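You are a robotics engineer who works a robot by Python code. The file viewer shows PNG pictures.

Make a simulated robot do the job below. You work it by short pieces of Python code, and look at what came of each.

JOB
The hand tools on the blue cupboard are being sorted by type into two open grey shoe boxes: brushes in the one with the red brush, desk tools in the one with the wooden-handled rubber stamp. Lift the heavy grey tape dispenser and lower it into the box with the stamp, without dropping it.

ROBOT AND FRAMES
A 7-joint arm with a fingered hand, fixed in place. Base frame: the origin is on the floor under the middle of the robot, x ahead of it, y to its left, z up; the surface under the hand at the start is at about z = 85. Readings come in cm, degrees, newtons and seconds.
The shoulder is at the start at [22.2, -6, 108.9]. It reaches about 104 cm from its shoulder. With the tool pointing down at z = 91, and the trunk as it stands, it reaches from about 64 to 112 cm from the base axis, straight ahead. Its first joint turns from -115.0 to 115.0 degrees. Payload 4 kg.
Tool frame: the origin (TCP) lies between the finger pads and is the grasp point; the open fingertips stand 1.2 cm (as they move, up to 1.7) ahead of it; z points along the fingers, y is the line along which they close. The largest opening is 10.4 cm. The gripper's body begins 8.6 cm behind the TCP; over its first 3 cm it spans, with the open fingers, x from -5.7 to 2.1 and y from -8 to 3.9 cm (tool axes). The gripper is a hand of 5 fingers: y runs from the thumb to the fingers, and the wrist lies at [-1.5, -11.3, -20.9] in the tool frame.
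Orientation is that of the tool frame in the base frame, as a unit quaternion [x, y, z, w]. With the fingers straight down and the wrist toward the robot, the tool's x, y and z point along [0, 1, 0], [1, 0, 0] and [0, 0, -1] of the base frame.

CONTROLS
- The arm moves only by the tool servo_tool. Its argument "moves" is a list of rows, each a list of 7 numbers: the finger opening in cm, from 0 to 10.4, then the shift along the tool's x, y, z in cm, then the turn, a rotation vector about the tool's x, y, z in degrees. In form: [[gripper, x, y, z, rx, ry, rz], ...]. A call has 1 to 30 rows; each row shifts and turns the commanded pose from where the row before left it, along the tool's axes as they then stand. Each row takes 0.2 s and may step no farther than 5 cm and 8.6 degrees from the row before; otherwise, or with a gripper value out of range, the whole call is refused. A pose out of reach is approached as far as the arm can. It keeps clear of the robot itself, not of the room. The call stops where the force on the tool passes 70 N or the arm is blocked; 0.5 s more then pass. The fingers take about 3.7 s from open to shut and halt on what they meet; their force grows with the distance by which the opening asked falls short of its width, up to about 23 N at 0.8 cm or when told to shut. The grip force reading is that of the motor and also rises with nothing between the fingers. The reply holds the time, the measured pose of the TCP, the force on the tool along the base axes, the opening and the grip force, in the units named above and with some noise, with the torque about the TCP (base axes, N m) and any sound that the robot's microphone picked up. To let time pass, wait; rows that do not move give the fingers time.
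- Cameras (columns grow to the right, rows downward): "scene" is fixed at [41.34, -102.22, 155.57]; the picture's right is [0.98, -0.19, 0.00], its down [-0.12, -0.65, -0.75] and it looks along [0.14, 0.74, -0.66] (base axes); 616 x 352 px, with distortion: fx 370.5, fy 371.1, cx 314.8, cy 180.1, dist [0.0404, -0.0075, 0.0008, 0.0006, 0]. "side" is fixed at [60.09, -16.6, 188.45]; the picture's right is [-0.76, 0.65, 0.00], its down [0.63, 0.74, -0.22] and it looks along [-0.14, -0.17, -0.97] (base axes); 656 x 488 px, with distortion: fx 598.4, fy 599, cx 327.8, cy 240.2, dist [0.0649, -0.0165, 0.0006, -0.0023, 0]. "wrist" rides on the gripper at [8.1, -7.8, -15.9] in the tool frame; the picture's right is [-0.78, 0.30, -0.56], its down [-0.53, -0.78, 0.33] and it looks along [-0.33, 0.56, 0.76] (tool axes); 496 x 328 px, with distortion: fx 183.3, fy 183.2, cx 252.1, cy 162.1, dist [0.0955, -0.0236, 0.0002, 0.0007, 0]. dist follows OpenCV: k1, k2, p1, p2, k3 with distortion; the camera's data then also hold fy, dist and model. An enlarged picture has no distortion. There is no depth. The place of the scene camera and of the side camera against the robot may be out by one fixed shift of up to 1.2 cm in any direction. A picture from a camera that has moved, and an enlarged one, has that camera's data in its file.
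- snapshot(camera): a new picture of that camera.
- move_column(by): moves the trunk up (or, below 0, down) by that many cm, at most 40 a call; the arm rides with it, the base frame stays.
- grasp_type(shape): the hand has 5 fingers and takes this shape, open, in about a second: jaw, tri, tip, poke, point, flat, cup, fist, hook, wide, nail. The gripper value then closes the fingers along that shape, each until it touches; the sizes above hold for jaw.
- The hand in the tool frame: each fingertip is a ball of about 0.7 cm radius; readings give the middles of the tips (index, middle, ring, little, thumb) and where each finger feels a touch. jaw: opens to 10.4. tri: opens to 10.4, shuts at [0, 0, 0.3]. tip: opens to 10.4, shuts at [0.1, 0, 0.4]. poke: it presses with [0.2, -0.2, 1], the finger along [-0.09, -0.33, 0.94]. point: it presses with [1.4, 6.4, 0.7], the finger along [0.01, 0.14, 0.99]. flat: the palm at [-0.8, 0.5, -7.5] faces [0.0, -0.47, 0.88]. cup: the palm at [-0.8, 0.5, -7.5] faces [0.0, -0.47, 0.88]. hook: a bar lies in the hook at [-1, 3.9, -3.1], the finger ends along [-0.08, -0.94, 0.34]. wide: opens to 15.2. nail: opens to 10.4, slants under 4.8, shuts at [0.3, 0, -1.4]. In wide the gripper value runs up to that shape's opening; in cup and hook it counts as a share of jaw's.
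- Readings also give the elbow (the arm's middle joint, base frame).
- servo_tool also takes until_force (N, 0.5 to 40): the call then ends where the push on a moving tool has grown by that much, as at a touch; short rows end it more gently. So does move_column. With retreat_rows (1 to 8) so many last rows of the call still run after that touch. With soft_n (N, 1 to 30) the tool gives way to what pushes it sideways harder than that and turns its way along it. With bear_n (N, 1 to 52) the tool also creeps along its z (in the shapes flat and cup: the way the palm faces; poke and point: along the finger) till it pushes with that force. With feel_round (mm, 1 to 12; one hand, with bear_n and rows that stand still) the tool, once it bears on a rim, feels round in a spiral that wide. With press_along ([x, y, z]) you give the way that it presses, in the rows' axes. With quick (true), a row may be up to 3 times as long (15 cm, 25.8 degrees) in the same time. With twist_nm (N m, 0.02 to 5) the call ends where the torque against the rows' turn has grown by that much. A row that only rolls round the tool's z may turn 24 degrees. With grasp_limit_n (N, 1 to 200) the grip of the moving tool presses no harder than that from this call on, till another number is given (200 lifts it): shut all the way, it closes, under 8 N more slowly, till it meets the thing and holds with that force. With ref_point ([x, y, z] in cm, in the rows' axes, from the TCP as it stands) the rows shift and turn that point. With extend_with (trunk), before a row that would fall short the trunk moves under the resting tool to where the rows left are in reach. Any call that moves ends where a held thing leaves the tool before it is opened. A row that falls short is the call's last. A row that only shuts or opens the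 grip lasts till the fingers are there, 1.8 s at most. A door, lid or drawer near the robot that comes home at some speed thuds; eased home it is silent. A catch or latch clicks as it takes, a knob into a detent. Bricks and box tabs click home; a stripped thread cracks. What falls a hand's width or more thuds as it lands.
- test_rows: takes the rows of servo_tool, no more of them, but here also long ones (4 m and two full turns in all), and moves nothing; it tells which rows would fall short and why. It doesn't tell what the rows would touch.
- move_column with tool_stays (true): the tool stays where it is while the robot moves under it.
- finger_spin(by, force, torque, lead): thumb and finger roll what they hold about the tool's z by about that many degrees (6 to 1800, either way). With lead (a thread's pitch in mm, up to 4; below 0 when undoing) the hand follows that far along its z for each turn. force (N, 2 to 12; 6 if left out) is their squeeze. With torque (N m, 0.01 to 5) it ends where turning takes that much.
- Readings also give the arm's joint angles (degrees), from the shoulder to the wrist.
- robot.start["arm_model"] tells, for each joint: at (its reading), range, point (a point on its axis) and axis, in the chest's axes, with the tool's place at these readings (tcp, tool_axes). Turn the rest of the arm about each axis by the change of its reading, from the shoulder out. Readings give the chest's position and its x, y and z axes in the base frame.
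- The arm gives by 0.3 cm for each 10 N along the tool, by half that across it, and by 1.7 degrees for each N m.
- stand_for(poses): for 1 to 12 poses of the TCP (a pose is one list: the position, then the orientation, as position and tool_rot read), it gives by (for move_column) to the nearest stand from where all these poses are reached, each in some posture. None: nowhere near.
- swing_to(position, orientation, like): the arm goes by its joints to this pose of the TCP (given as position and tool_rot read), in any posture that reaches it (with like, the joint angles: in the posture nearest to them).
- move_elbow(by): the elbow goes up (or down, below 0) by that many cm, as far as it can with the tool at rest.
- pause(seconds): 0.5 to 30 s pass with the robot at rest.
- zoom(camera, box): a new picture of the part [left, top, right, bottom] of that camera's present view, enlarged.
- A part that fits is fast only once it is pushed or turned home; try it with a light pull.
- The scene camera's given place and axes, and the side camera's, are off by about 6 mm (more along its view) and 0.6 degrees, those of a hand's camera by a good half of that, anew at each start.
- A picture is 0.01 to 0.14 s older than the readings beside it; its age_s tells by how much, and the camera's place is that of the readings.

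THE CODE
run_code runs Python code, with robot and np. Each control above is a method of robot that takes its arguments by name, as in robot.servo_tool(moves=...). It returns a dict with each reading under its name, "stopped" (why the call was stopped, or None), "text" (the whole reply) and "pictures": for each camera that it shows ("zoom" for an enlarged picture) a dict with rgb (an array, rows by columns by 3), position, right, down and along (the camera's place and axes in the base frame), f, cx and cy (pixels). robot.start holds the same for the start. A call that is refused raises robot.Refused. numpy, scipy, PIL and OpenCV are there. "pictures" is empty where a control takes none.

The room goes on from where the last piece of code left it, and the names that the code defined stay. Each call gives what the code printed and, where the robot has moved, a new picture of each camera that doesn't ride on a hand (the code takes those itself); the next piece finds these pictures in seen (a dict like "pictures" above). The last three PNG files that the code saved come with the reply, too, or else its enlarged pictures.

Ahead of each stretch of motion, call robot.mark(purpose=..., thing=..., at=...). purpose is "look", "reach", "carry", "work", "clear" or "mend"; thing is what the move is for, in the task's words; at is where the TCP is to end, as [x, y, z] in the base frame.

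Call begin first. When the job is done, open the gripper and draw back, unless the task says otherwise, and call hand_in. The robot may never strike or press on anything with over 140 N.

Request:
begin()

```text
The code runs in /workdir/runs/start0.
time_s: 0.0
position: [68.85, -26.33, 123.78]
tool_rot: [0.707, 0.707, 0.0, 0.0]
wrist_force: [-0.1, 0.3, 0.0]
torque: [-0.03, -0.02, 0.06]
width: 10.35
gripper_force: 0.1
shape: jaw
fingertips: [[0.62, 5.82, 0.28], [-1.08, 5.91, 0.41], [-2.77, 5.87, 0.03], [-4.34, 5.68, -1.86], [0.07, -5.89, 0.22]]
joint angles: [21.1, 0.3, -10.8, 105.6, 26.8, 44.7, -46.1]
elbow: [25.75, -8.27, 151.06]
trunk travel left (down, up): [-62.4, 28.6]
chest position: [22.23, -0.1, 108.89]
chest axes: [[1.0, 0.0, -0.0008], [0.0, 1.0, 0.0005], [0.0008, -0.0005, 1.0]]
at 0 s; pictures: scene, side
```

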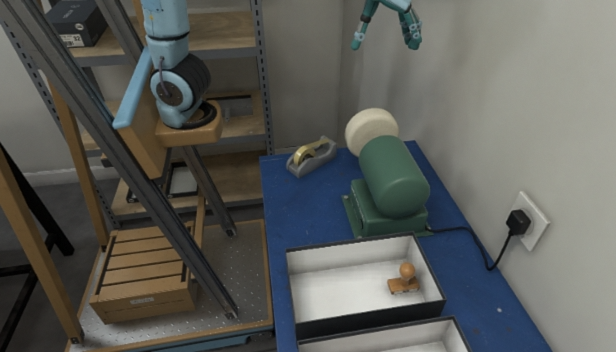

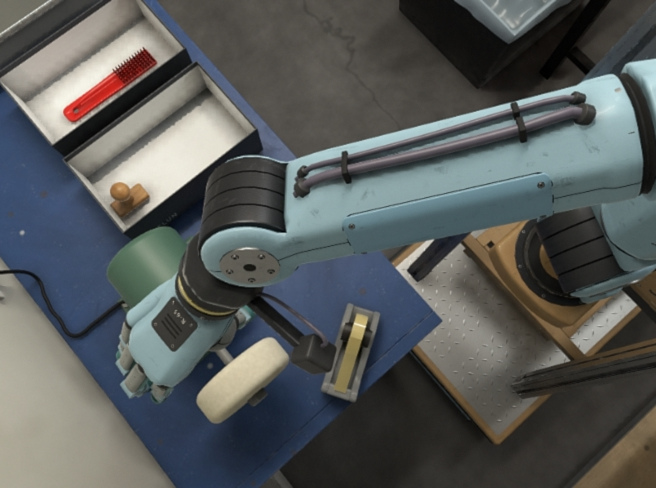

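```python
import cv2, pickle
from PIL import Image
print({k:v for k,v in robot.start.items() if k!='pictures'})
print({k:{a:b for a,b in v.items() if a!='rgb'} for k,v in robot.start['pictures'].items()})
def save(p,n): Image.fromarray(p['rgb'].astype(np.uint8)).save(n)
z1=robot.zoom(camera='scene',box=[270,120,360,190])['pictures']['zoom']; save(z1,'z1.png')
z2=robot.zoom(camera='side',box=[290,290,410,410])['pictures']['zoom']; save(z2,'z2.png')
w=robot.snapshot(camera='wrist')['pictures']['wrist']; save(w,'w.png')
for z in (z1,z2,w): print({a:b for a,b in z.items() if a!='rgb'}, z['rgb'].shape)
```

```text
{'stopped': None, 'text': 'time_s: 0.0\nposition: [68.85, -26.33, 123.78]\ntool_rot: [0.707, 0.707, 0.0, 0.0]\nwrist_force: [-0.1, 0.3, 0.0]\ntorque: [-0.03, -0.02, 0.06]\nwidth: 10.35\ngripper_force: 0.1\nshape: jaw\nfingertips: [[0.62, 5.82, 0.28], [-1.08, 5.91, 0.41], [-2.77, 5.87, 0.03], [-4.34, 5.68, -1.86], [0.07, -5.89, 0.22]]\njoint angles: [21.1, 0.3, -10.8, 105.6, 26.8, 44.7, -46.1]\nelbow: [25.75, -8.27, 151.06]\ntrunk travel left (down, up): [-62.4, 28.6]\nchest position: [22.23, -0.1, 108.89]\nchest axes: [[1.0, 0.0, -0.0008], [0.0, 1.0, 0.0005], [0.0008, -0.0005, 1.0]]', 'time_s': 0.0, 'position': [68.85, -26.33, 123.78], 'tool_rot': [0.707, 0.707, 0.0, 0.0], 'wrist_force': [-0.1, 0.3, 0.0], 'torque': [-0.03, -0.02, 0.06], 'width': 10.35, 'gripper_force': 0.1, 'shape': 'jaw', 'fingertips': [[0.62, 5.82, 0.28], [-1.08, 5.91, 0.41], [-2.77, 5.87, 0.03], [-4.34, 5.68, -1.86], [0.07, -5.89, 0.22]], 'joint angles': [21.1, 0.3, -10.8, 105.6, 26.8, 44.7, -46.1], 'elbow': [25.75, -8.27, 151.06], 'trunk travel left (down, up)': [-62.4, 28.6], 'chest position': [22.23, -0.1, 108.89], 'chest axes': [[1.0, 0.0, -0.0008], [0.0, 1.0, 0.0005], [0.0008, -0.0005, 1.0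]], 'arm_model': {'at': [21.05, 0.27, -10.76, 105.61, 26.85, 44.74, -46.1], 'range': [[-112.0, 112.0], [-18.0, 155.0], [-147.0, 147.0], [2.0, 147.0], [-164.0, 164.0], [-115.0, 115.0], [-172.0, 172.0]], 'point': [[-0.08, -5.95, -9.94], [-0.08, -5.95, 0.06], [-0.04, -5.96, 12.78], [3.47, -8.11, 42.44], [14.24, -14.79, 43.01], [35.14, -27.76, 36.04], [39.36, -27.77, 30.45]], 'axis': [[0.0008, -0.0005, -1.0], [0.3592, 0.9333, -0.0002], [0.0036, -0.0012, 1.0], [0.5272, 0.8498, -0.0009], [0.8174, -0.5074, -0.2727], [0.5752, 0.6936, 0.4337], [0.6024, -0.0004, -0.7982]], 'slides': [False, False, False, False, False, False, False], 'tcp': [46.5, -26.27, 15.13], 'tool_axes': [[0.0001, 1.0, -0.0005], [1.0, -0.0001, 0.0007], [0.0007, -0.0005, -1.0]]}}
{'scene': {'position': array([  41.34, -102.22,  155.57]), 'right': array([ 0.9826, -0.1858,  0.    ]), 'down': array([-0.1227, -0.6488, -0.751 ]), 'along': array([ 0.1396,  0.7379, -0.6603]), 'f': 370.5, 'cx': 314.8, 'cy': 180.1, 'fy': 371.1, 'dist': array([ 0.0404, -0.0075,  0.0008,  0.0006,  0.    ]), 'model': 'radial', 'age_s': 0.03}, 'wrist': {'position': array([ 61.09, -18.25, 139.6 ]), 'right': array([ 0.2952, -0.7766,  0.5566]), 'down': array([-0.778 , -0.5335, -0.3316]), 'along': array([ 0.5544, -0.3352, -0.7617]), 'f': 183.3, 'cx': 252.1, 'cy': 162.1, 'fy': 183.2, 'dist': array([ 0.0955, -0.0236,  0.0002,  0.0007,  0.    ]), 'model': 'radial', 'age_s': 0.045}, 'side': {'position': array([ 60.09, -16.6 , 188.45]), 'right': array([-0.7631,  0.6462,  0.    ]), 'down': array([ 0.6301,  0.7441, -0.222 ]), 'along': array([-0.1435, -0.1694, -0.975 ]), 'f': 598.4, 'cx': 327.8, 'cy': 240.2, 'fy': 599.0, 'dist': array([ 0.0649, -0.0165,  0.0006, -0.0023,  0.    ]), 'model': 'radial', 'age_s': 0.04}}
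{'position': array([  41.34, -102.22,  155.57]), 'right': array([ 0.9826, -0.1858,  0.    ]), 'down': array([-0.1227, -0.6488, -0.751 ]), 'along': array([ 0.1396,  0.7379, -0.6603]), 'f': 1872.0, 'cx': 306.9, 'cy': 302.8, 'age_s': 0.03} (353, 616, 3)
{'position': array([ 60.09, -16.6 , 188.45]), 'right': array([-0.7631,  0.6462,  0.    ]), 'down': array([ 0.6301,  0.7441, -0.222 ]), 'along': array([-0.1435, -0.1694, -0.975 ]), 'f': 2456.9, 'cx': 236.7, 'cy': -204.1, 'age_s': 0.04} (489, 656, 3)
{'position': array([ 61.09, -18.25, 139.6 ]), 'right': array([ 0.2952, -0.7766,  0.5566]), 'down': array([-0.778 , -0.5335, -0.3316]), 'along': array([ 0.5544, -0.3352, -0.7617]), 'f': 183.3, 'cx': 252.1, 'cy': 162.1, 'fy': 183.2, 'dist': array([ 0.0955, -0.0236,  0.0002,  0.0007,  0.    ]), 'model': 'radial', 'age_s': 0.045} (328, 496, 3)
at 0 s; pictures: z1.png, z2.png, w.png
```

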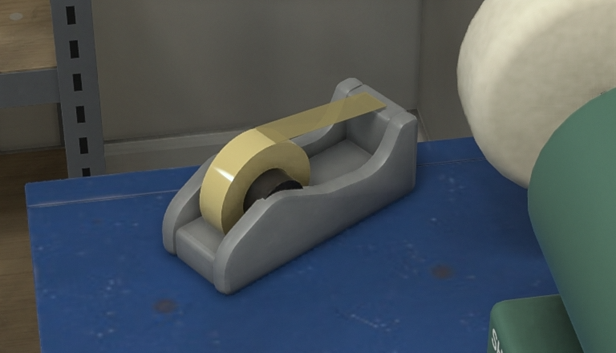

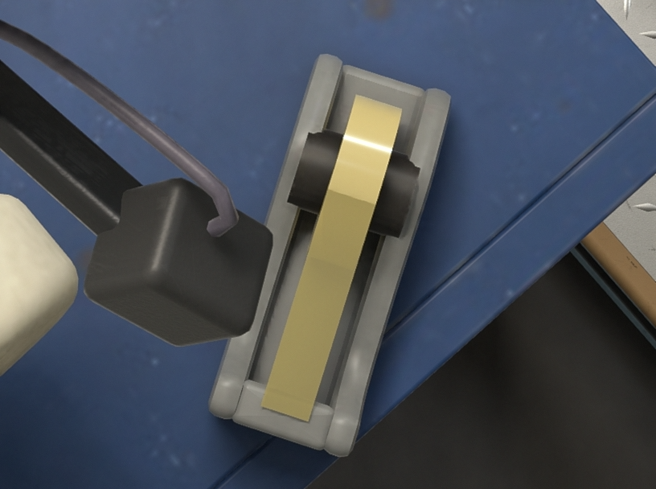

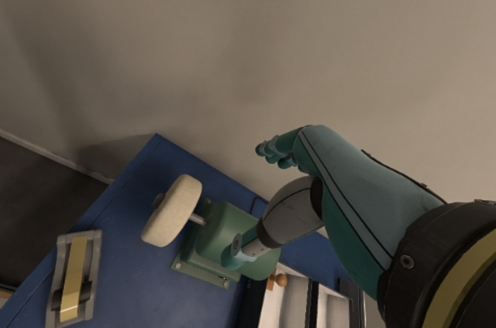

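```python
from scipy.spatial.transform import Rotation as R
def ray(c,u,v):
    fx=c['f']; fy=c.get('fy',fx)
    if 'dist' in c and c['dist'] is not None:
        K=np.array([[fx,0,c['cx']],[0,fy,c['cy']],[0,0,1.]])
        x,y=cv2.undistortPoints(np.array([[[u,v]]],float),K,np.array(c['dist'],float))[0,0]
    else: x,y=(u-c['cx'])/fx,(v-c['cy'])/fy
    d=np.array(c['right'])*x+np.array(c['down'])*y+np.array(c['along'])
    return np.array(c['position'],float),d/np.linalg.norm(d)
def onz(c,u,v,z):
    o,d=ray(c,u,v); return o+d*(z-o[2])/d[2]
def tri(*obs):
    A=np.zeros((3,3));b=np.zeros(3);rs=[ray(*o) for o in obs]
    for o,d in rs:
        M=np.eye(3)-np.outer(d,d);A+=M;b+=M@o
    p=np.linalg.solve(A,b)
    return p.round(2),[round(float(np.linalg.norm(np.cross(p-o,d))),2) for o,d in rs]
def proj(c,P):
    P=np.atleast_2d(P)-np.array(c['position'])
    X=np.stack([P@c['right'],P@c['down'],P@c['along']],1)
    K=np.array([[c['f'],0,c['cx']],[0,c.get('fy',c['f']),c['cy']],[0,0,1.]])
    return cv2.projectPoints(X,np.zeros(3),np.zeros(3),K,np.array(c.get('dist',np.zeros(5)),float))[0][:,0]
z3=robot.zoom(camera='scene',box=[270,215,470,345])['pictures']['zoom']; save(z3,'z3.png')
z4=robot.zoom(camera='side',box=[40,50,280,250])['pictures']['zoom']; save(z4,'z4.png')
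z5=robot.zoom(camera='wrist',box=[0,210,160,328])['pictures']['zoom']; save(z5,'z5.png')
```

```text
at 0 s; pictures: z3.png, z4.png, z5.png
```

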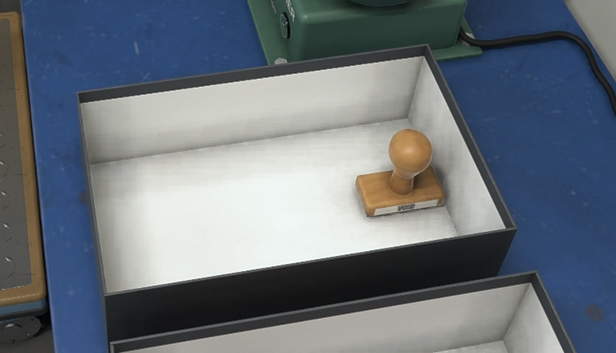

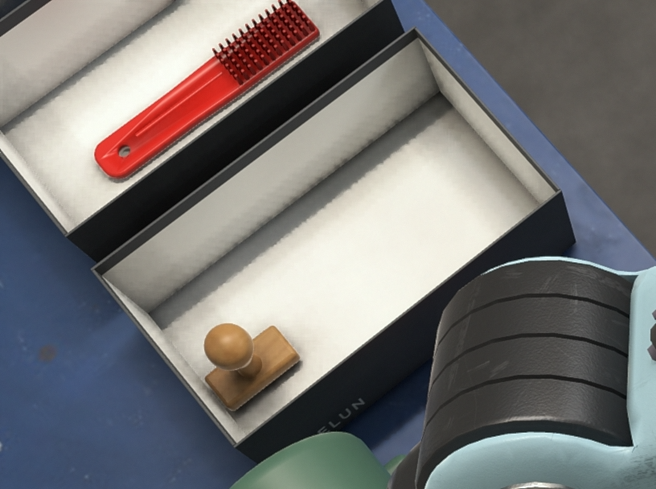

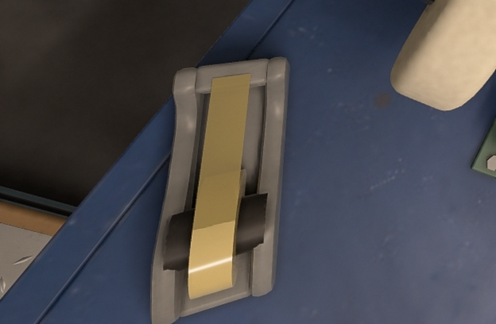

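```python
S=robot.start['pictures']['scene'];D=robot.start['pictures']['side'];W=robot.start['pictures']['wrist']
print('box rim')
for a,b in [((77,93),(561,192)),((429,44),(237,447)),((517,229),(92,269)),((104,294),(416,28))]:
    print(tri((z3,*a),(z4,*b)))
print('stamp ball',tri((z3,410,151),(z4,228,346)))
print('stamp base',tri((z3,356,177),(z4,300,358)),tri((z3,366,207),(z4,273,325)))
print('floor corner', onz(z3,408,119,85.3), onz(z4,442,92,85.3), onz(z4,577,243,85))
print('table corner',tri((z1,26,183),(D,441,320)), tri((S,415,141),(W,157,133)))
print('tape end', tri((z1,386,107),(z2,262,406),(z5,250,74)), tri((z1,364,93),(z2,310,421),(z5,212,78)))
print('tape tangent', tri((z1,277,143),(z2,329,191),(z5,235,221)), tri((z1,255,128),(z2,376,204),(z5,193,228)))
print('spot', tri((z1,441,271),(z5,382,100)), tri((z1,164,306),(z2,381,5)))
print('base pts', onz(z1,226,295,85), onz(z1,416,188,85), onz(z1,165,250,85))
for p in [(320,54),(450,92),(350,457),(209,412)]:
    print(onz(z2,*p,88),onz(z2,*p,91))
print('wheel', tri((S,372,131),(D,243,380),(W,172,211)))
```

```text
box rim
(array([ 43.71, -54.71,  95.75]), [0.53, 0.53])
(array([ 70.96, -54.83,  95.39]), [0.69, 0.69])
(array([ 70.87, -70.97,  95.33]), [0.4, 0.4])
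(array([ 43.57, -70.63,  95.8 ]), [0.33, 0.33])
stamp ball (array([ 67.35, -62.05,  92.47]), [0.46, 0.46])
stamp base (array([ 64.38, -60.36,  87.48]), [0.53, 0.53]) (array([ 64.23, -63.33,  87.97]), [0.38, 0.38])
floor corner [ 71.84478545 -54.50241622  85.3       ] [ 43.09299942 -71.14974989  85.3       ] [ 42.86830006 -55.09783234  85.        ]
table corner (array([ 40.45, -11.56,  87.11]), [0.92, 0.92]) (array([ 91.11, -10.52,  84.75]), [0.87, 0.87])
tape end (array([ 61.55, -14.41,  91.78]), [1.1, 0.99, 0.41]) (array([ 60.57, -12.8 ,  91.82]), [1.11, 1.04, 0.41])
tape tangent (array([ 54.4 , -18.81,  93.35]), [1.01, 0.99, 0.4]) (array([ 53.46, -17.21,  93.38]), [0.98, 1.11, 0.48])
spot (array([ 63.66, -22.67,  85.63]), [0.59, 0.59]) (array([ 47.18, -23.74,  86.68]), [0.89, 0.89])
base pts [ 51.82582223 -21.82839371  85.        ] [ 64.82220692 -14.11632786  85.        ] [ 48.91227954 -17.16700281  85.        ]
[ 49.70815662 -23.57514338  88.        ] [ 50.01821665 -23.3668265   91.        ]
[ 46.67217016 -18.96865255  88.        ] [ 47.07290176 -18.89791131  91.        ]
[ 59.20234389 -10.71502295  88.        ] [ 59.22885428 -10.89078135  91.        ]
[ 62.34225747 -15.6344188   88.        ] [ 62.27499244 -15.66325647  91.        ]
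wheel (array([ 70.1 , -23.95, 100.28]), [1.43, 0.58, 1.0])
at 0 s; pictures: none, as the robot has not moved
```

```python
z6=robot.zoom(camera='scene',box=[335,0,440,60])['pictures']['zoom']
z7=robot.zoom(camera='side',box=[90,300,260,420])['pictures']['zoom']
z8=robot.zoom(camera='wrist',box=[180,120,400,328])['pictures']['zoom']
st=robot.start
Rt=R.from_quat(st['tool_rot']); tips=Rt.apply(np.array(st['fingertips']))+st['position']
def draw(c,pts,n,r=3,lines=None):
    im=c['rgb'].astype(np.uint8).copy()
    pp=proj(c,pts)
    for p in pp: cv2.circle(im,(int(round(p[0])),int(round(p[1]))),r,(255,0,0),1)
    if lines:
        for i,j in lines: cv2.line(im,tuple(np.round(pp[i]).astype(int).tolist()),tuple(np.round(pp[j]).astype(int).tolist()),(255,0,0),1)
    Image.fromarray(im).save(n); return pp
print(draw(z6,tips,'z6.png'),draw(z7,tips,'z7.png'),draw(z8,tips,'z8.png'))
```

```text
[[375.4375421  266.01928749]
 [393.38900567 286.89792338]
 [410.60627505 294.84078534]
 [430.25098343 260.15504861]
 [ 76.694206   293.31548077]] [[284.00048946 407.76405402]
 [244.76246555 360.04391276]
 [204.51754375 310.01661223]
 [153.4441463  258.37977755]
 [612.53048818 107.72840891]] [[202.30617395  51.44129449]
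 [218.55112758  63.4263095 ]
 [237.72779076  73.87027124]
 [269.70782871  78.96186081]
 [150.47540528 221.20252547]]
at 0 s; pictures: z6.png, z7.png, z8.png
```

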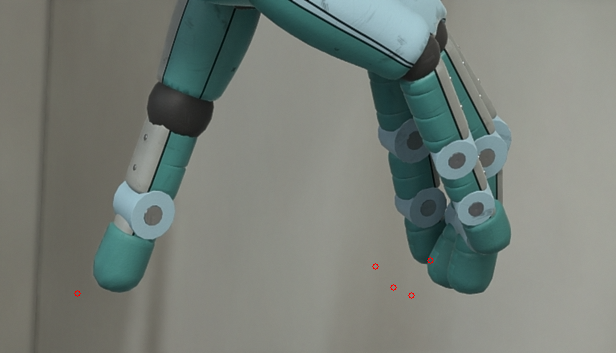

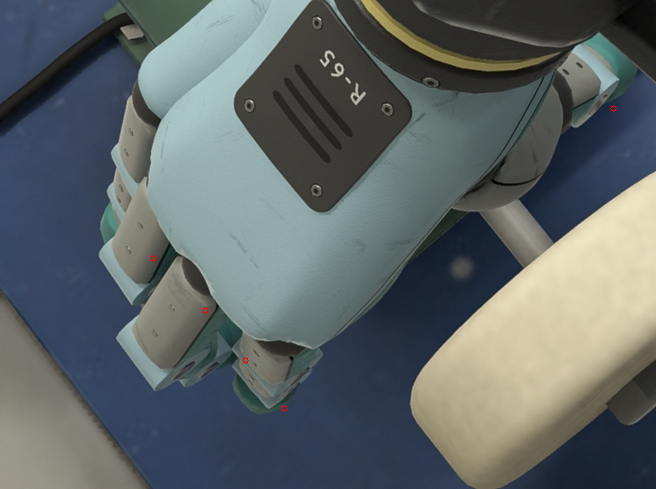

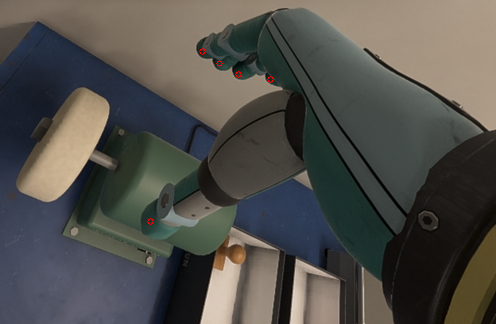

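```python
from scipy.optimize import least_squares
def cname(c):
    p=np.array(c['position'])
    if np.allclose(p,S['position'],atol=.05): return 0
    if np.allclose(p,D['position'],atol=.05): return 1
    return 2
def corr(c,x):
    i=cname(c); c=dict(c); q=x[3+6*i:9+6*i]
    B=np.stack([c['right'],c['down'],c['along']],1)
    c['position']=np.array(c['position'])+B@q[:3]+(x[:3] if i<2 else 0)
    B2=B@R.from_rotvec(np.radians(q[3:])).as_matrix()
    c['right'],c['down'],c['along']=B2.T
    return c
obs={
'r1':[(z3,77,93),(z4,561,192)],'r2':[(z3,429,44),(z4,237,447)],'r3':[(z3,517,229),(z4,92,269),(z8,284,251)],'r4':[(z3,104,294),(z4,416,28)],
'ball':[(z3,410,151),(z4,228,346),(z8,236,254)],
'tc':[(z1,26,183),(D,441,320)],'tc2':[(S,415,141),(W,157,133)],
'te1':[(z1,386,107),(z2,262,406),(z5,250,74)],'te2':[(z1,364,93),(z2,310,421),(z5,212,78)],
'tt1':[(z1,277,143),(z2,329,191),(z5,235,221)],'tt2':[(z1,255,128),(z2,376,204),(z5,193,228)],
's1':[(z1,441,271),(z5,382,100)],'s2':[(z1,164,306),(z2,381,5)],
}
known=[(tips[4],z6,117,270),(tips[2],z6,469,270),(tips[3],z6,488,234),(tips[0],z6,428,243),(tips[0],z7,262,385),(tips[0],z8,203,50),(tips[4],z8,151,223)]
def ba(obs,known):
    keys=list(obs); P0=np.array([tri(*obs[k])[0] for k in keys])
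    def res(x):
        r=list(x[:3]/0.7)
        for i in range(3):
            s=1 if i<2 else .55
            r+=list(x[3+6*i:6+6*i]/(np.array([.4,.4,.6])*s))+list(x[6+6*i:9+6*i]/(.4*s))
        P=x[21:].reshape(-1,3)
        for k,p in zip(keys,P):
            for c,u,v in obs[k]:
                base=[370,598,183][cname(c)]
                r+=list((proj(corr(c,x),p)[0]-[u,v])/c['f']*base/0.5)
        for p,c,u,v in known:
            base=[370,598,183][cname(c)]
            r+=list((proj(corr(c,x),p)[0]-[u,v])/c['f']*base/1.0)
        zz=[P[keys.index(k)][2] for k in ('r1','r2','r3','r4')]; r+=list((zz-np.mean(zz))/.1)
        zz=[P[keys.index(k)][2] for k in ('s1','s2','tc','tc2')]; r+=list((zz-np.mean(zz))/.2)
        return np.array(r)
    sol=least_squares(res,np.r_[np.zeros(21),P0.ravel()],loss='soft_l1')
    print(sol.cost,sol.x[:21].round(2))
    for k,p in zip(keys,sol.x[21:].reshape(-1,3)): print(k,p.round(2))
    return sol.x
X=ba(obs,known)
C=lambda c:corr(c,X)
```

```text
12.08462479629817 [-0.04  0.77 -1.35 -0.14 -0.11  0.59  0.05 -0.52 -0.71 -0.1   0.04  0.44
 -0.27 -0.18  0.47 -0.   -0.05 -0.02 -0.25 -0.15 -0.06]
r1 [ 43.63 -53.63  94.36]
r2 [ 70.62 -53.62  94.43]
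r3 [ 70.63 -69.63  94.44]
r4 [ 43.55 -69.46  94.39]
ball [ 67.16 -60.81  91.53]
tc [ 40.25 -10.56  85.34]
tc2 [ 89.58 -10.52  85.23]
te1 [ 61.24 -13.87  90.79]
te2 [ 60.25 -12.25  90.78]
tt1 [ 54.07 -18.29  92.31]
tt2 [ 53.13 -16.69  92.27]
s1 [ 62.83 -22.51  85.29]
s2 [ 47.   -22.75  85.24]
at 0 s; pictures: none, as the robot has not moved
```

```python
zt=85.2
print('base', onz(C(z1),228,295,zt), onz(C(z1),416,188,zt), onz(C(z1),165,250,zt))
a=np.array([60.745,-13.06,0])-np.array([53.6,-17.49,0]); a/=np.linalg.norm(a); print(a,np.degrees(np.arctan2(a[1],a[0])))
b=np.array([-a[1],a[0],0]); O=np.array([53.6,-17.49,zt])
loc=lambda p:np.array([(p-O)@a,(p-O)@b,p[2]-zt]).round(2)
for p in [(228,295),(416,188),(165,250)]: print(loc(onz(C(z1),*p,zt)))
for p,h in [((319,54),2.5),((451,92),2.5),((352,457),5),((208,412),5)]: print(loc(onz(C(z2),*p,zt+h)))
def onb(c,u,v,bb):
    o,d=ray(c,u,v); return o+d*(bb-(o-O)@b)/(d@b)
print('near wall top profile')
for p in [(228,292),(229,262),(245,230),(270,203),(295,194),(325,194),(350,185),(375,168),(390,145),(403,122),(416,120),(415,187)]: print(loc(onb(C(z1),*p,-2.85)))
print('hub', loc(onz(C(z2),299,168,zt+4.3)), loc(onz(C(z2),410,200,zt+4.3)))
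z9=robot.zoom(camera='scene',box=[300,95,480,250])['pictures']['zoom'];save(z9,'z9.png')
z10=robot.zoom(camera='side',box=[90,210,400,440])['pictures']['zoom'];save(z10,'z10.png')
z11=robot.zoom(camera='scene',box=[280,130,345,182])['pictures']['zoom']
Image.fromarray(z11['rgb'].astype(np.uint8)).resize((1232,706),Image.LANCZOS).save('z11.png')
```

```text
base [ 50.6462159  -22.42114526  85.2       ] [ 63.10196658 -14.63863776  85.2       ] [ 47.62752224 -17.91326692  85.2       ]
[0.84989736 0.52694826 0.        ] 31.79949206101559
[-5.11 -2.63  0.  ]
[ 9.58 -2.58  0.  ]
[-5.3   2.79  0.  ]
[-5.38 -2.82  2.5 ]
[-5.51  2.68  2.5 ]
[9.17 2.89 5.  ]
[ 9.24 -2.82  5.  ]
near wall top profile
[-5.27 -2.85  0.46]
[-5.14 -2.85  2.56]
[-3.95 -2.85  4.18]
[-2.13 -2.85  5.11]
[-0.3  -2.85  4.8 ]
[ 1.95 -2.85  3.63]
[ 3.88 -2.85  3.29]
[ 5.83 -2.85  3.53]
[ 6.97 -2.85  4.61]
[ 7.95 -2.85  5.77]
[ 9.   -2.85  5.4 ]
[ 9.21 -2.85  0.42]
hub [-0.65 -2.24  4.3 ] [-0.77  2.26  4.3 ]
at 0 s; pictures: z9.png, z10.png, z11.png
```

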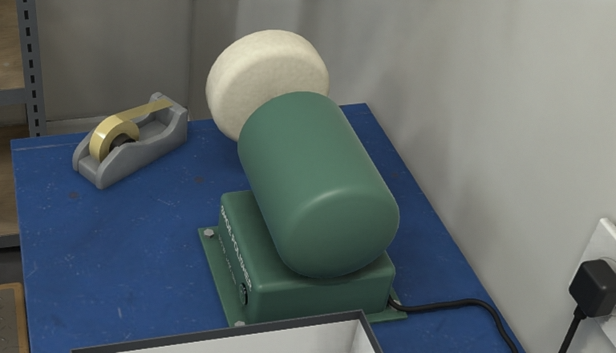

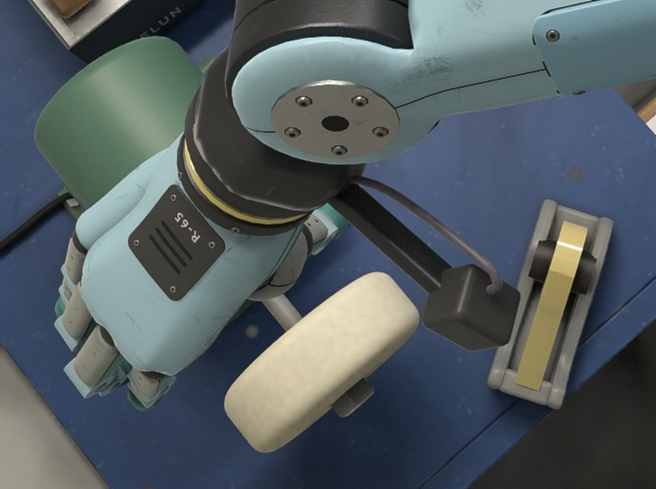

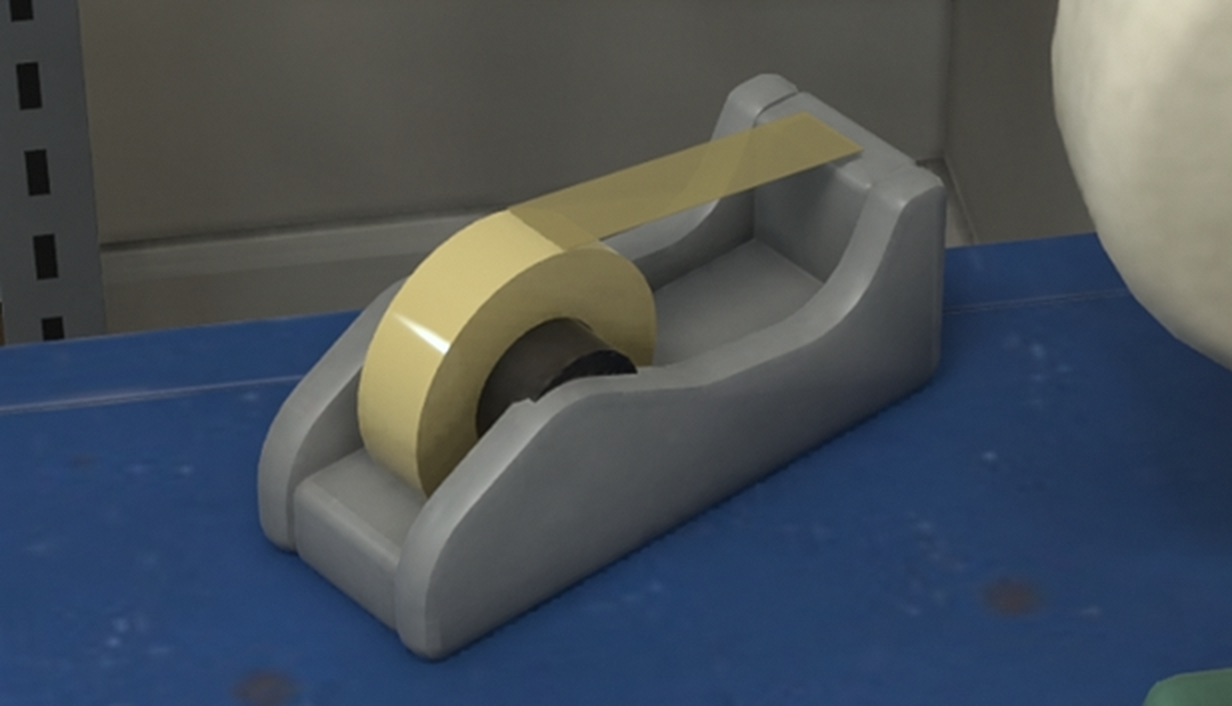

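```python
def Ryaw(deg): return R.from_euler('z',deg,degrees=True)*R.from_quat([.70710678,.70710678,0,0])
yawG=31.8-90; yawP=-90
G=O+a*1.9; G[2]=87.9
Pl=np.array([54.0,-61.6,88.2])
pose=lambda p,y:[float(v) for v in list(p)+list(Ryaw(y).as_quat())]
up=np.array([0,0,1.])
print(G)
print(robot.stand_for(poses=[pose(G,yawG),pose(G+12*up,yawG),pose(Pl+13*up,yawP),pose(Pl,yawP),pose([50,-38,101],-80)])['text'])
print(robot.stand_for(poses=[pose(G,yawG)])['text'])
print('wheel',tri((C(z9),268,90),(C(z10),322,362),(C(z8),63,145)))
# motor cylinder guess
def cyl(cx,y,cz,r): 
    t=np.linspace(0,2*np.pi,24,endpoint=False); return np.stack([cx+r*np.cos(t),np.full(24,y),cz+r*np.sin(t)],1)
pts=np.vstack([cyl(69.5,-47.5,99.5,5.7),cyl(69.5,-31,99.5,5.7),cyl(69.5,-24.5,99.5,6.8),cyl(69.5,-21,99.5,6.8)])
draw(C(z9),pts,'z9.png',2);draw(C(z10),pts,'z10.png',2);draw(C(z8),pts,'z8.png',2);
```

```text
[ 55.21480499 -16.4887983   87.9       ]
by: None
by: 20.0
wheel (array([ 69.92, -23.51,  98.58]), [0.2, 0.17, 0.36])
at 0 s; pictures: scene, side, z9.png, z10.png, z8.png
```

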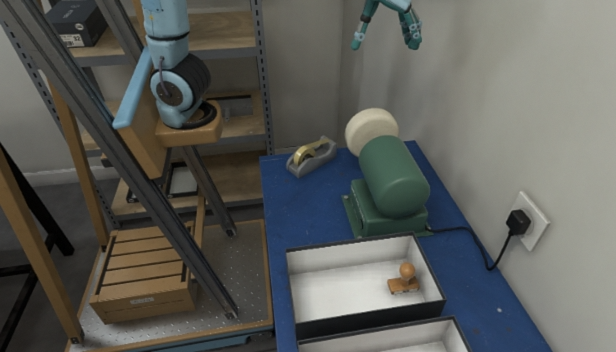

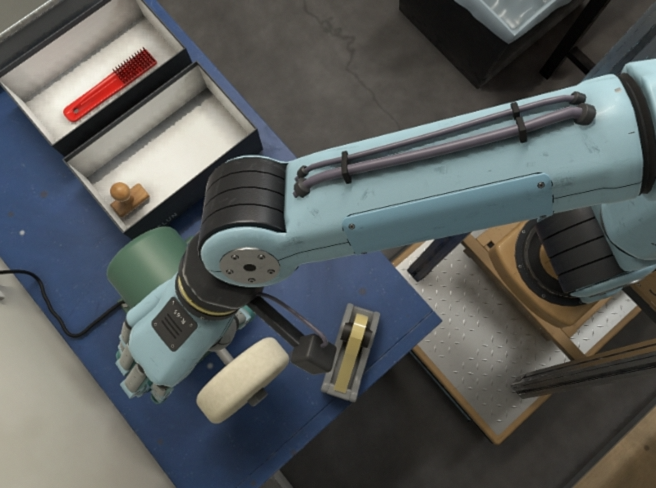

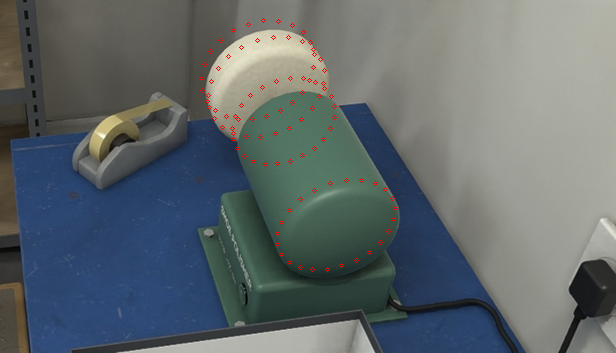

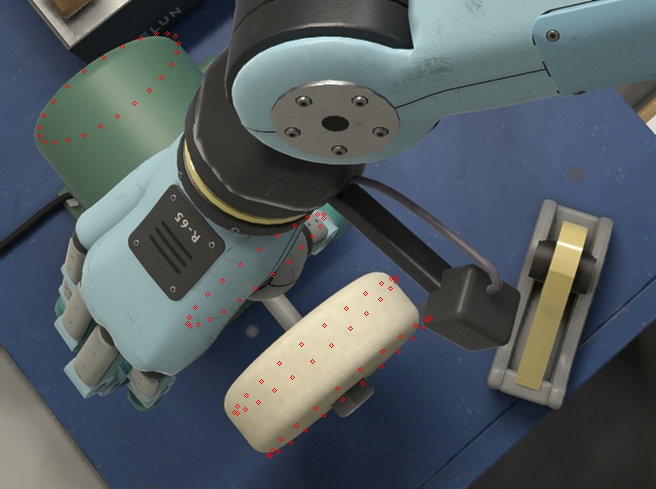

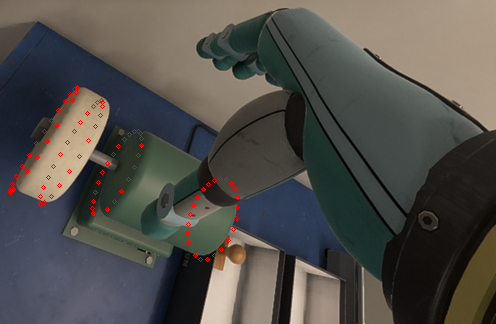

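```python
am=st['arm_model']; AT=np.array(am['at']);PT=np.array(am['point']);AX=np.array(am['axis']);RG=np.array(am['range'])
def fk(q,dz=0):
    Rm=np.eye(3);t=np.zeros(3);js=[]
    for i in range(7):
        js.append(Rm@PT[i]+t)
        Ri=R.from_rotvec(AX[i]/np.linalg.norm(AX[i])*np.radians(q[i]-AT[i])).as_matrix()
        t=t+Rm@(PT[i]-Ri@PT[i]);Rm=Rm@Ri
    c=np.array(st['chest position'])+[0,0,dz]
    return Rm@np.array(am['tcp'])+t+c, Rm@np.array(am['tool_axes']).T, np.array(js)+c
def ik(p,Rr,q0,dz):
    def f(q):
        pp,RR,_=fk(q,dz)
        return np.r_[pp-p,np.degrees((R.from_matrix(RR)*Rr.inv()).as_rotvec())*.5,(q-q0)*.01]
    s=least_squares(f,np.clip(q0,RG[:,0]+.1,RG[:,1]-.1),bounds=(RG[:,0],RG[:,1]))
    return s.x,np.linalg.norm(s.fun[:6])
way=[(np.array(st['position']),0),(np.array([62,-21,116.]),-30),(G+18*up,yawG),(G+10*up,yawG),(G+5*up,yawG),(G,yawG),(np.array([52,-25,96.]),-65),(np.array([51,-40,101.]),-80),(Pl+13*up,yawP),(Pl,yawP)]
for dz in (20,24,28,-30):
    q=AT.copy();print('dz',dz)
    for p,y in way:
        q,e=ik(p,Ryaw(y),q,dz);print(p.round(1),q.round(0),round(e,2),fk(q,dz)[2][3].round(0))
for ps in ([pose(G,yawG),pose(G+5*up,yawG),pose(Pl,yawP)],[pose(G,yawG),pose(G+8*up,yawG),pose(Pl,yawP)],[pose(Pl,yawP)],[pose(G+12*up,yawG)]):
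    print(robot.stand_for(poses=ps)['text'])
```

```text
dz 20
[ 68.8 -26.3 123.8] [ 31.  12.  -1. 125.  62.  21. -86.] 0.07 [ 33. -13. 170.]
[ 62. -21. 116.] [ 43.  13.  25. 145.  42. -17. -34.] 0.09 [ 33. -13. 170.]
[ 55.2 -16.5 105.9] [ 25.  31.  24. 147.  72. -44. -20.] 3.78 [ 45. -15. 164.]
[ 55.2 -16.5  97.9] [ 25.  49.  23. 147.  55. -58.  -3.] 2.47 [ 54. -19. 154.]
[ 55.2 -16.5  92.9] [ 25.  59.  21. 147.  45. -66.   5.] 0.68 [ 57. -21. 148.]
[ 55.2 -16.5  87.9] [ 25.  67.  19. 144.  40. -71.   8.] 0.0 [ 59. -22. 142.]
[ 52. -25.  96.] [ 36.  51.  15. 147.  41. -56.   1.] 2.23 [ 51. -26. 153.]
[ 51. -40. 101.] [ 48.  39.   7. 140.  42. -39.  -6.] 0.01 [ 42. -28. 159.]
[ 54.  -61.6 101.2] [ 38.  50. -22. 107.  54.  -8. -14.] 0.06 [ 49. -29. 153.]
[ 54.  -61.6  88.2] [ 47.  64. -11. 101.  45. -19.  -6.] 0.02 [ 49. -36. 144.]
dz 24
[ 68.8 -26.3 123.8] [  30.   17.   -1.  127.   77.   19. -103.] 0.11 [ 36. -14. 172.]
[ 62. -21. 116.] [ 52.  22.  36. 146.  40. -28. -35.] 0.08 [ 35. -19. 171.]
[ 55.2 -16.5 105.9] [ 33.  43.  32. 147.  64. -56. -14.] 3.37 [ 50. -21. 162.]
[ 55.2 -16.5  97.9] [ 32.  59.  28. 147.  48. -69.  -2.] 1.1 [ 56. -25. 152.]
[ 55.2 -16.5  92.9] [ 31.  68.  24. 145.  42. -74.   3.] 0.01 [ 58. -26. 146.]
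[ 55.2 -16.5  87.9] [ 30.  75.  22. 140.  38. -76.   4.] 0.0 [ 59. -26. 140.]
[ 52. -25.  96.] [ 41.  60.  19. 147.  36. -67.   1.] 0.59 [ 52. -31. 151.]
[ 51. -40. 101.] [ 53.  47.  12. 139.  40. -46.  -6.] 0.01 [ 43. -32. 159.]
[ 54.  -61.6 101.2] [ 53.  53.  -3. 106.  62. -21. -30.] 0.05 [ 44. -35. 156.]
[ 54.  -61.6  88.2] [ 58.  69.   3.  98.  50. -28. -20.] 0.01 [ 44. -41. 145.]
dz 28
[ 68.8 -26.3 123.8] [  17.   22.  -16.  128.   96.   24. -120.] 0.12 [ 40. -13. 175.]
[ 62. -21. 116.] [ -22.   35.  -47.  146.  153.   32. -134.] 0.05 [ 48.   1. 170.]
[ 55.2 -16.5 105.9] [-44.  64. -49. 147. 164.  27. -87.] 2.46 [ 52.  19. 153.]
[ 55.2 -16.5  97.9] [-50.  85. -47. 146. 164.  41. -69.] 0.03 [ 52.  25. 138.]
[ 55.2 -16.5  92.9] [-54.  95. -45. 141. 164.  43. -59.] 0.01 [ 49.  26. 130.]
[ 55.2 -16.5  87.9] [-59. 104. -43. 135. 164.  42. -49.] 0.01 [ 46.  27. 124.]
[ 52. -25.  96.] [-46. 103. -53. 144. 156.  55. -52.] 0.01 [ 53.  21. 125.]
[ 51. -40. 101.] [-20.  99. -68. 136. 140.  55. -50.] 0.01 [ 63.   5. 129.]
[ 54.  -61.6 101.2] [  7.  98. -76. 104. 120.  45. -33.] 0.02 [ 63. -15. 130.]
[ 54.  -61.6  88.2] [  9. 109. -69.  94. 130.  38. -31.] 0.01 [ 61. -16. 122.]
dz -30
[ 68.8 -26.3 123.8] [ 24.  13. -13.  41.  23.  94. -27.] 0.07 [ 34. -12. 119.]
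[ 62. -21. 116.] [ 25. -10.   4.  82.  -5.  72.   9.] 0.03 [ 19.  -4. 121.]
[ 55.2 -16.5 105.9] [  5. -18.   1. 104. -30.  75.  57.] 1.6 [ 13.  -5. 120.]
[ 55.2 -16.5  97.9] [  3. -18.   0. 116. -33.  65.  65.] 2.05 [ 13.  -5. 120.]
[ 55.2 -16.5  92.9] [  3. -18.   0. 124. -36.  58.  70.] 1.62 [ 13.  -5. 120.]
[ 55.2 -16.5  87.9] [  4. -18.   0. 132. -40.  51.  77.] 0.62 [ 13.  -5. 120.]
[ 52. -25.  96.] [ 21. -18.  -0. 119. -31.  57.  56.] 2.29 [ 13.  -3. 120.]
[ 51. -40. 101.] [ 28. -10. -12. 105. -30.  58.  50.] 0.01 [ 18.  -5. 121.]
[ 54.  -61.6 101.2] [ 45.  17. -14.  74. -17.  59.  37.] 0.02 [ 33. -18. 118.]
[ 54.  -61.6  88.2] [ 43.  19. -16.  92. -22.  41.  46.] 0.01 [ 34. -19. 118.]
by: 20.0
by: 20.0
by: 0.0
by: -10.0
at 0 s; pictures: scene, side
```

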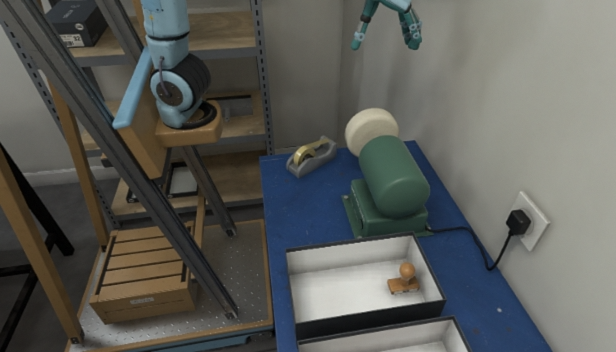

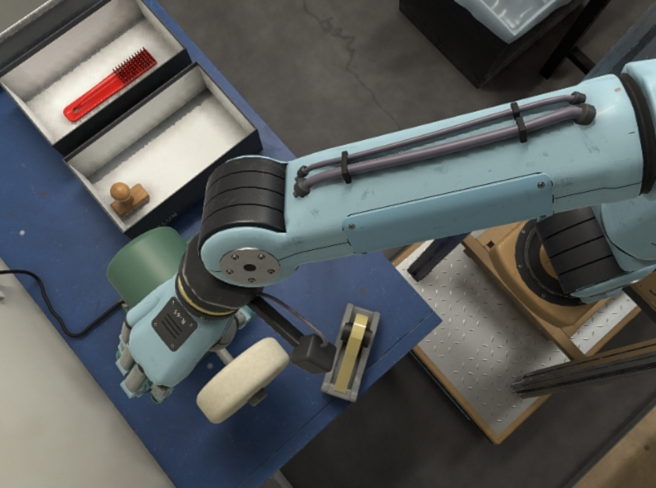

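```python
def Rt_(yaw,th): return Ryaw(yaw)*R.from_euler('y',-th,degrees=True)
print(Rt_(yawG,20).as_matrix().round(2))
for dz,th in ((0,20),(0,25),(-10,15),(-15,12),(-15,15),(-20,10),(-20,15)):
    q=AT.copy();print('dz',dz,'th',th)
    for p,y,t,d in [(np.array([62,-21,116.]),-30,th/2,0),(G+max(-dz,12)*up,yawG,th,0),(G,yawG,th,dz),(G+8*up,yawG,th,dz),(np.array([52,-25,99.]),-68,th,dz),(np.array([51,-40,101.]),-82,th,dz),(Pl+13*up,yawP,th,dz),(Pl,yawP,th,dz)]:
        q,e=ik(p,Rt_(y,t),q,d);print('  ',p.round(1),q.round(0),round(e,2),fk(q,d)[2][3].round(0))
```

```text
[[ 0.8   0.53 -0.29]
 [ 0.5  -0.85 -0.18]
 [-0.34  0.   -0.94]]
dz 0 th 20
   [ 62. -21. 116.] [ 41. -10.  25. 128. -25.  29.  29.] 0.09 [ 20.  -2. 151.]
   [ 55.2 -16.5  99.9] [ 22.   8.  27. 142. -64.  52. 108.] 0.05 [ 32.  -8. 150.]
   [ 55.2 -16.5  87.9] [ 17.  29.  24. 145. -87.  53. 138.] 0.02 [ 46. -12. 144.]
   [ 55.2 -16.5  95.9] [ 20.  15.  27. 144. -72.  51. 119.] 0.02 [ 36.  -9. 149.]
   [ 52. -25.  99.] [ 30.   9.  20. 143. -69.  48. 108.] 0.01 [ 32. -10. 150.]
   [ 51. -40. 101.] [ 43.  14.  10. 130. -68.  46.  96.] 0.01 [ 33. -15. 149.]
   [ 54.  -61.6 101.2] [ 56.  33.   8.  97. -61.  49.  76.] 0.02 [ 38. -28. 142.]
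   [ 54.  -61.6  88.2] [ 52.  45.   3.  99. -72.  41.  93.] 0.01 [ 42. -32. 136.]
dz 0 th 25
   [ 62. -21. 116.] [ 38. -10.  23. 128. -31.  31.  34.] 0.09 [ 20.  -3. 151.]
   [ 55.2 -16.5  99.9] [ 17.  11.  24. 140. -63.  56. 105.] 0.04 [ 34.  -8. 150.]
   [ 55.2 -16.5  87.9] [ 13.  31.  20. 142. -82.  54. 132.] 0.02 [ 47. -10. 144.]
   [ 55.2 -16.5  95.9] [ 15.  17.  23. 142. -69.  55. 115.] 0.01 [ 38.  -9. 148.]
   [ 52. -25.  99.] [ 25.  11.  16. 141. -67.  52. 105.] 0.01 [ 33. -10. 150.]
   [ 51. -40. 101.] [ 38.  16.   7. 128. -66.  50.  93.] 0.01 [ 35. -15. 149.]
   [ 54.  -61.6 101.2] [ 52.  35.   5.  94. -60.  53.  73.] 0.02 [ 39. -27. 141.]
   [ 54.  -61.6  88.2] [ 49.  46.   1.  97. -69.  45.  88.] 0.01 [ 44. -31. 135.]
dz -10 th 15
   [ 62. -21. 116.] [ 44. -11.  25. 128. -19.  28.  24.] 0.08 [ 20.  -2. 151.]
   [ 55.2 -16.5  99.9] [ 26.   6.  30. 144. -66.  47. 111.] 0.07 [ 30.  -8. 151.]
   [ 55.2 -16.5  87.9] [ 25.   9.  29. 145. -71.  47. 117.] 0.01 [ 32.  -9. 140.]
   [ 55.2 -16.5  95.9] [ 25.  -3.  27. 140. -54.  49.  94.] 0.02 [ 24.  -5. 141.]
   [ 52. -25.  99.] [ 32.  -7.  18. 138. -51.  48.  84.] 0.01 [ 22.  -4. 142.]
   [ 51. -40. 101.] [ 43.   3.   8. 125. -52.  48.  77.] 0.01 [ 27. -10. 141.]
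   [ 54.  -61.6 101.2] [ 54.  25.   4.  92. -48.  50.  62.] 0.02 [ 35. -23. 136.]
   [ 54.  -61.6  88.2] [ 50.  34.  -1. 100. -58.  39.  79.] 0.02 [ 39. -27. 132.]
dz -15 th 12
   [ 62. -21. 116.] [ 44. -11.  24. 128. -15.  27.  21.] 0.08 [ 20.  -2. 151.]
   [ 55.2 -16.5 102.9] [ 34.  -0.  36. 143. -60.  44. 103.] 0.07 [ 26.  -6. 151.]
   [ 55.2 -16.5  87.9] [ 34.  -0.  36. 143. -60.  44. 104.] 0.0 [ 26.  -6. 136.]
   [ 55.2 -16.5  95.9] [ 31. -10.  29. 137. -44.  48.  81.] 0.02 [ 19.  -2. 136.]
   [ 52. -25.  99.] [ 37. -13.  19. 134. -42.  49.  72.] 0.01 [ 18.  -2. 136.]
   [ 51. -40. 101.] [ 46.  -2.  10. 121. -45.  50.  68.] 0.01 [ 24.  -7. 136.]
   [ 54.  -61.6 101.2] [ 56.  22.   6.  89. -43.  52.  57.] 0.02 [ 33. -22. 132.]
   [ 54.  -61.6  88.2] [ 52.  29.   1.  99. -53.  39.  73.] 0.02 [ 37. -25. 129.]
dz -15 th 15
   [ 62. -21. 116.] [ 44. -11.  25. 128. -19.  28.  24.] 0.08 [ 20.  -2. 151.]
   [ 55.2 -16.5 102.9] [ 31.   1.  34. 142. -60.  47. 102.] 0.06 [ 27.  -6. 151.]
   [ 55.2 -16.5  87.9] [ 31.   1.  34. 142. -60.  47. 103.] 0.0 [ 27.  -6. 136.]
   [ 55.2 -16.5  95.9] [ 30.  -9.  29. 136. -45.  52.  82.] 0.01 [ 20.  -3. 136.]
   [ 52. -25.  99.] [ 36. -11.  20. 133. -44.  52.  73.] 0.01 [ 19.  -2. 136.]
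   [ 51. -40. 101.] [ 45.  -1.  10. 120. -47.  53.  68.] 0.01 [ 25.  -8. 136.]
   [ 54.  -61.6 101.2] [ 55.  23.   6.  88. -45.  55.  56.] 0.02 [ 34. -23. 131.]
   [ 54.  -61.6  88.2] [ 52.  30.   1.  98. -54.  43.  72.] 0.01 [ 37. -25. 129.]
dz -20 th 10
   [ 62. -21. 116.] [ 44. -11.  24. 129. -13.  26.  19.] 0.08 [ 20.  -2. 151.]
   [ 55.2 -16.5 107.9] [ 71. -18.  62. 140. -32.  34.  71.] 0.06 [ 22.   6. 150.]
   [ 55.2 -16.5  87.9] [ 71. -18.  62. 140. -32.  34.  72.] 0.0 [ 22.   6. 130.]
   [ 55.2 -16.5  95.9] [ 46. -18.  37. 132. -31.  48.  65.] 0.04 [ 17.   3. 130.]
   [ 52. -25.  99.] [ 50. -18.  27. 129. -31.  50.  59.] 0.01 [ 17.   3. 130.]
   [ 51. -40. 101.] [ 58.  -5.  19. 116. -38.  53.  59.] 0.01 [ 23.  -5. 132.]
   [ 54.  -61.6 101.2] [ 62.  21.  14.  84. -42.  57.  53.] 0.02 [ 32. -22. 127.]
   [ 54.  -61.6  88.2] [ 60.  26.   9.  97. -51.  44.  69.] 0.01 [ 34. -25. 125.]
dz -20 th 15
   [ 62. -21. 116.] [ 44. -11.  25. 128. -19.  28.  24.] 0.08 [ 20.  -2. 151.]
   [ 55.2 -16.5 107.9] [ 44.  -7.  44. 138. -48.  48.  87.] 0.05 [ 23.  -3. 151.]
   [ 55.2 -16.5  87.9] [ 44.  -7.  44. 138. -48.  48.  87.] 0.0 [ 23.  -3. 131.]
   [ 55.2 -16.5  95.9] [ 41. -14.  36. 130. -37.  54.  69.] 0.01 [ 18.   1. 131.]
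   [ 52. -25.  99.] [ 46. -15.  27. 127. -36.  56.  62.] 0.0 [ 18.   1. 131.]
   [ 51. -40. 101.] [ 55.  -3.  18. 114. -42.  58.  61.] 0.0 [ 24.  -6. 131.]
   [ 54.  -61.6 101.2] [ 60.  22.  13.  82. -45.  62.  53.] 0.02 [ 33. -23. 127.]
   [ 54.  -61.6  88.2] [ 58.  27.   9.  95. -53.  49.  68.] 0.01 [ 35. -25. 125.]
at 0 s; pictures: none, as the robot has not moved
```

```python
from scipy.interpolate import PchipInterpolator
from scipy.spatial.transform import Slerp
TH=14
G=O+a*2.3; G[2]=zt+2.65
def rows_from(p0,R0,ps,Rs,gs):
    out=[];p=np.array(p0,float);Rr=R0
    for q,Q,g in zip(ps,Rs,gs):
        out.append([float(g)]+Rr.inv().apply(np.array(q)-p).tolist()+np.degrees((Rr.inv()*Q).as_rotvec()).tolist()); p=np.array(q);Rr=Q
    return out
def line(r,p1,R1,g0,g1,n):
    p0=np.array(r['position']);R0=R.from_quat(r['tool_rot'])
    t=np.arange(1,n+1)/n;s=t*t*(3-2*t)
    sl=Slerp([0,1],R.concatenate([R0,R1]))
    return rows_from(p0,R0,[p0+(p1-p0)*k for k in s],[sl(k) for k in s],g0+(g1-g0)*s)
RG_=Rt_(yawG,TH);RP=Rt_(yawP,TH)
d=16*up
ps=[G+22*up,G+d,G+d+7*up,np.array([52,-25,99.])+d,np.array([51,-40,101.])+d,Pl+13*up+d,Pl+d]
Rs=[RG_,RG_,RG_,Rt_(-68,TH),Rt_(-82,TH),RP,RP]
print(robot.test_rows(moves=rows_from(st['position'],R.from_quat(st['tool_rot']),ps,Rs,[9.5]*7))['text'])
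rows=line(st,G+22*up,RG_,10.35,9.4,12)
print(robot.test_rows(moves=rows)['text']); print(np.round(rows,1))
```

```text
every row is in reach
fingertips at the last pose, as now bent (base frame): [[54.4, -67.4, 103.9], [52.8, -67.5, 104.2], [51.2, -67.5, 105.0], [50.2, -67.3, 107.2], [53.9, -55.7, 104.1]]
every row is in reach
fingertips at the last pose, as now bent (base frame): [[59.0, -20.9, 109.5], [57.6, -21.9, 109.8], [56.3, -22.7, 110.6], [55.3, -23.1, 112.9], [52.3, -11.3, 109.8]]
[[10.3  0.2 -0.3  0.3  0.1 -0.3  1.1]
 [10.3  0.5 -0.7  0.8  0.4 -0.7  3.1]
 [10.2  0.8 -1.1  1.1  0.6 -1.   4.8]
 [10.1  0.9 -1.5  1.4  0.7 -1.3  6. ]
 [10.   0.8 -1.8  1.6  0.8 -1.5  6.8]
 [ 9.9  0.7 -1.9  1.7  0.9 -1.6  7.2]
 [ 9.8  0.5 -2.   1.7  0.9 -1.6  7.2]
 [ 9.6  0.3 -1.9  1.7  0.8 -1.5  6.8]
 [ 9.5  0.1 -1.7  1.5  0.7 -1.3  6. ]
 [ 9.5 -0.  -1.3  1.2  0.6 -1.   4.8]
 [ 9.4 -0.1 -0.9  0.8  0.4 -0.7  3.1]
 [ 9.4 -0.  -0.3  0.3  0.1 -0.3  1.1]]
at 0 s; pictures: scene, side
```

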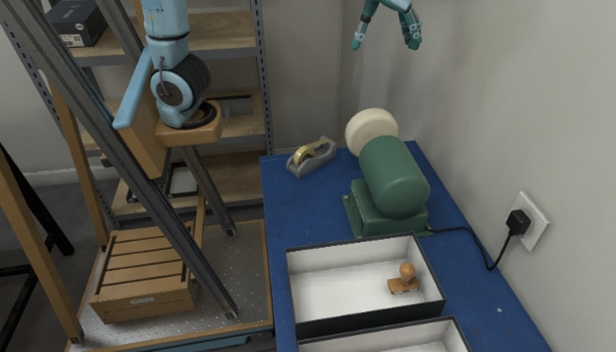

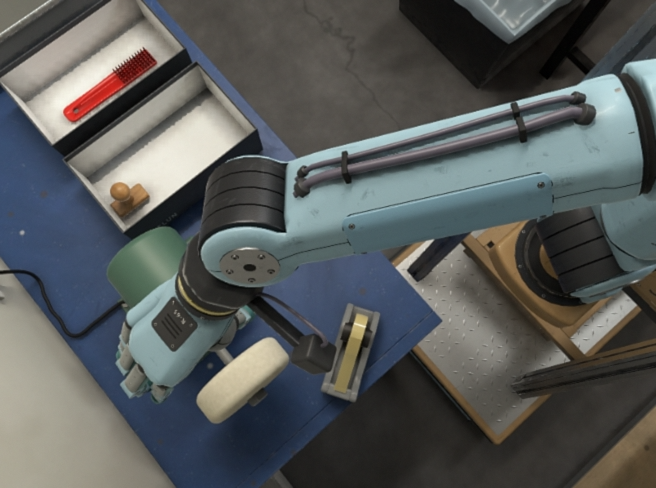

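```python
robot.mark(purpose='reach',thing='heavy grey tape dispenser',at=G.round(1).tolist())
r=robot.servo_tool(moves=rows); print(r['text'])
def L(s,t,h): return O+a*s+b*t+up*h
box=np.array([L(s,t,h) for h in (0,) for s,t in ((-5.4,-2.83),(9.3,-2.83),(9.3,2.83),(-5.4,2.83))]+[X[21:].reshape(-1,3)[i] for i in (7,8,9,10)])
w2=robot.snapshot(camera='wrist')['pictures']['wrist']
pp=draw(C(w2),box,'w.png',2)
lo=pp.min(0)-25;hi=pp.max(0)+25
z12=robot.zoom(camera='wrist',box=[int(max(0,lo[0])),int(max(0,lo[1])),int(min(496,hi[0])),int(min(328,hi[1]))])['pictures']['zoom']
print(draw(C(z12),box,'z12.png',3))
```

```text
time_s: 3.5
position: [55.43, -16.25, 109.96]
tool_rot: [0.955, 0.271, -0.117, 0.034]
wrist_force: [0.4, 0.0, 0.5]
torque: [0.03, 0.0, -0.03]
width: 9.58
gripper_force: 0.1
shape: jaw
fingertips: [[0.59, 5.07, 0.45], [-1.11, 5.43, 0.42], [-2.72, 5.54, 0.06], [-4.27, 5.4, -1.83], [0.02, -5.49, 0.31]]
joint angles: [32.7, -8.4, 32.4, 136.4, -46.0, 50.0, 83.7]
elbow: [20.93, -2.8, 151.32]
joints allow a turn about the tool's z of: [110.0, -220.0]
trunk travel left (down, up): [-62.4, 28.6]
chest position: [22.23, -0.07, 108.89]
chest axes: [[1.0, 0.0, -0.0007], [0.0, 1.0, 0.0002], [0.0007, -0.0002, 1.0]]
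[[366.61911202 182.38315254]
 [186.60219955  73.95622   ]
 [122.60963108 153.69592473]
 [329.97966752 255.32535836]
 [210.65428968  94.89851064]
 [188.10613543 124.37166222]
 [345.47714084 167.4252772 ]
 [329.43098552 195.36575163]]
at 4 s; pictures: scene, side, w.png, z12.png
```

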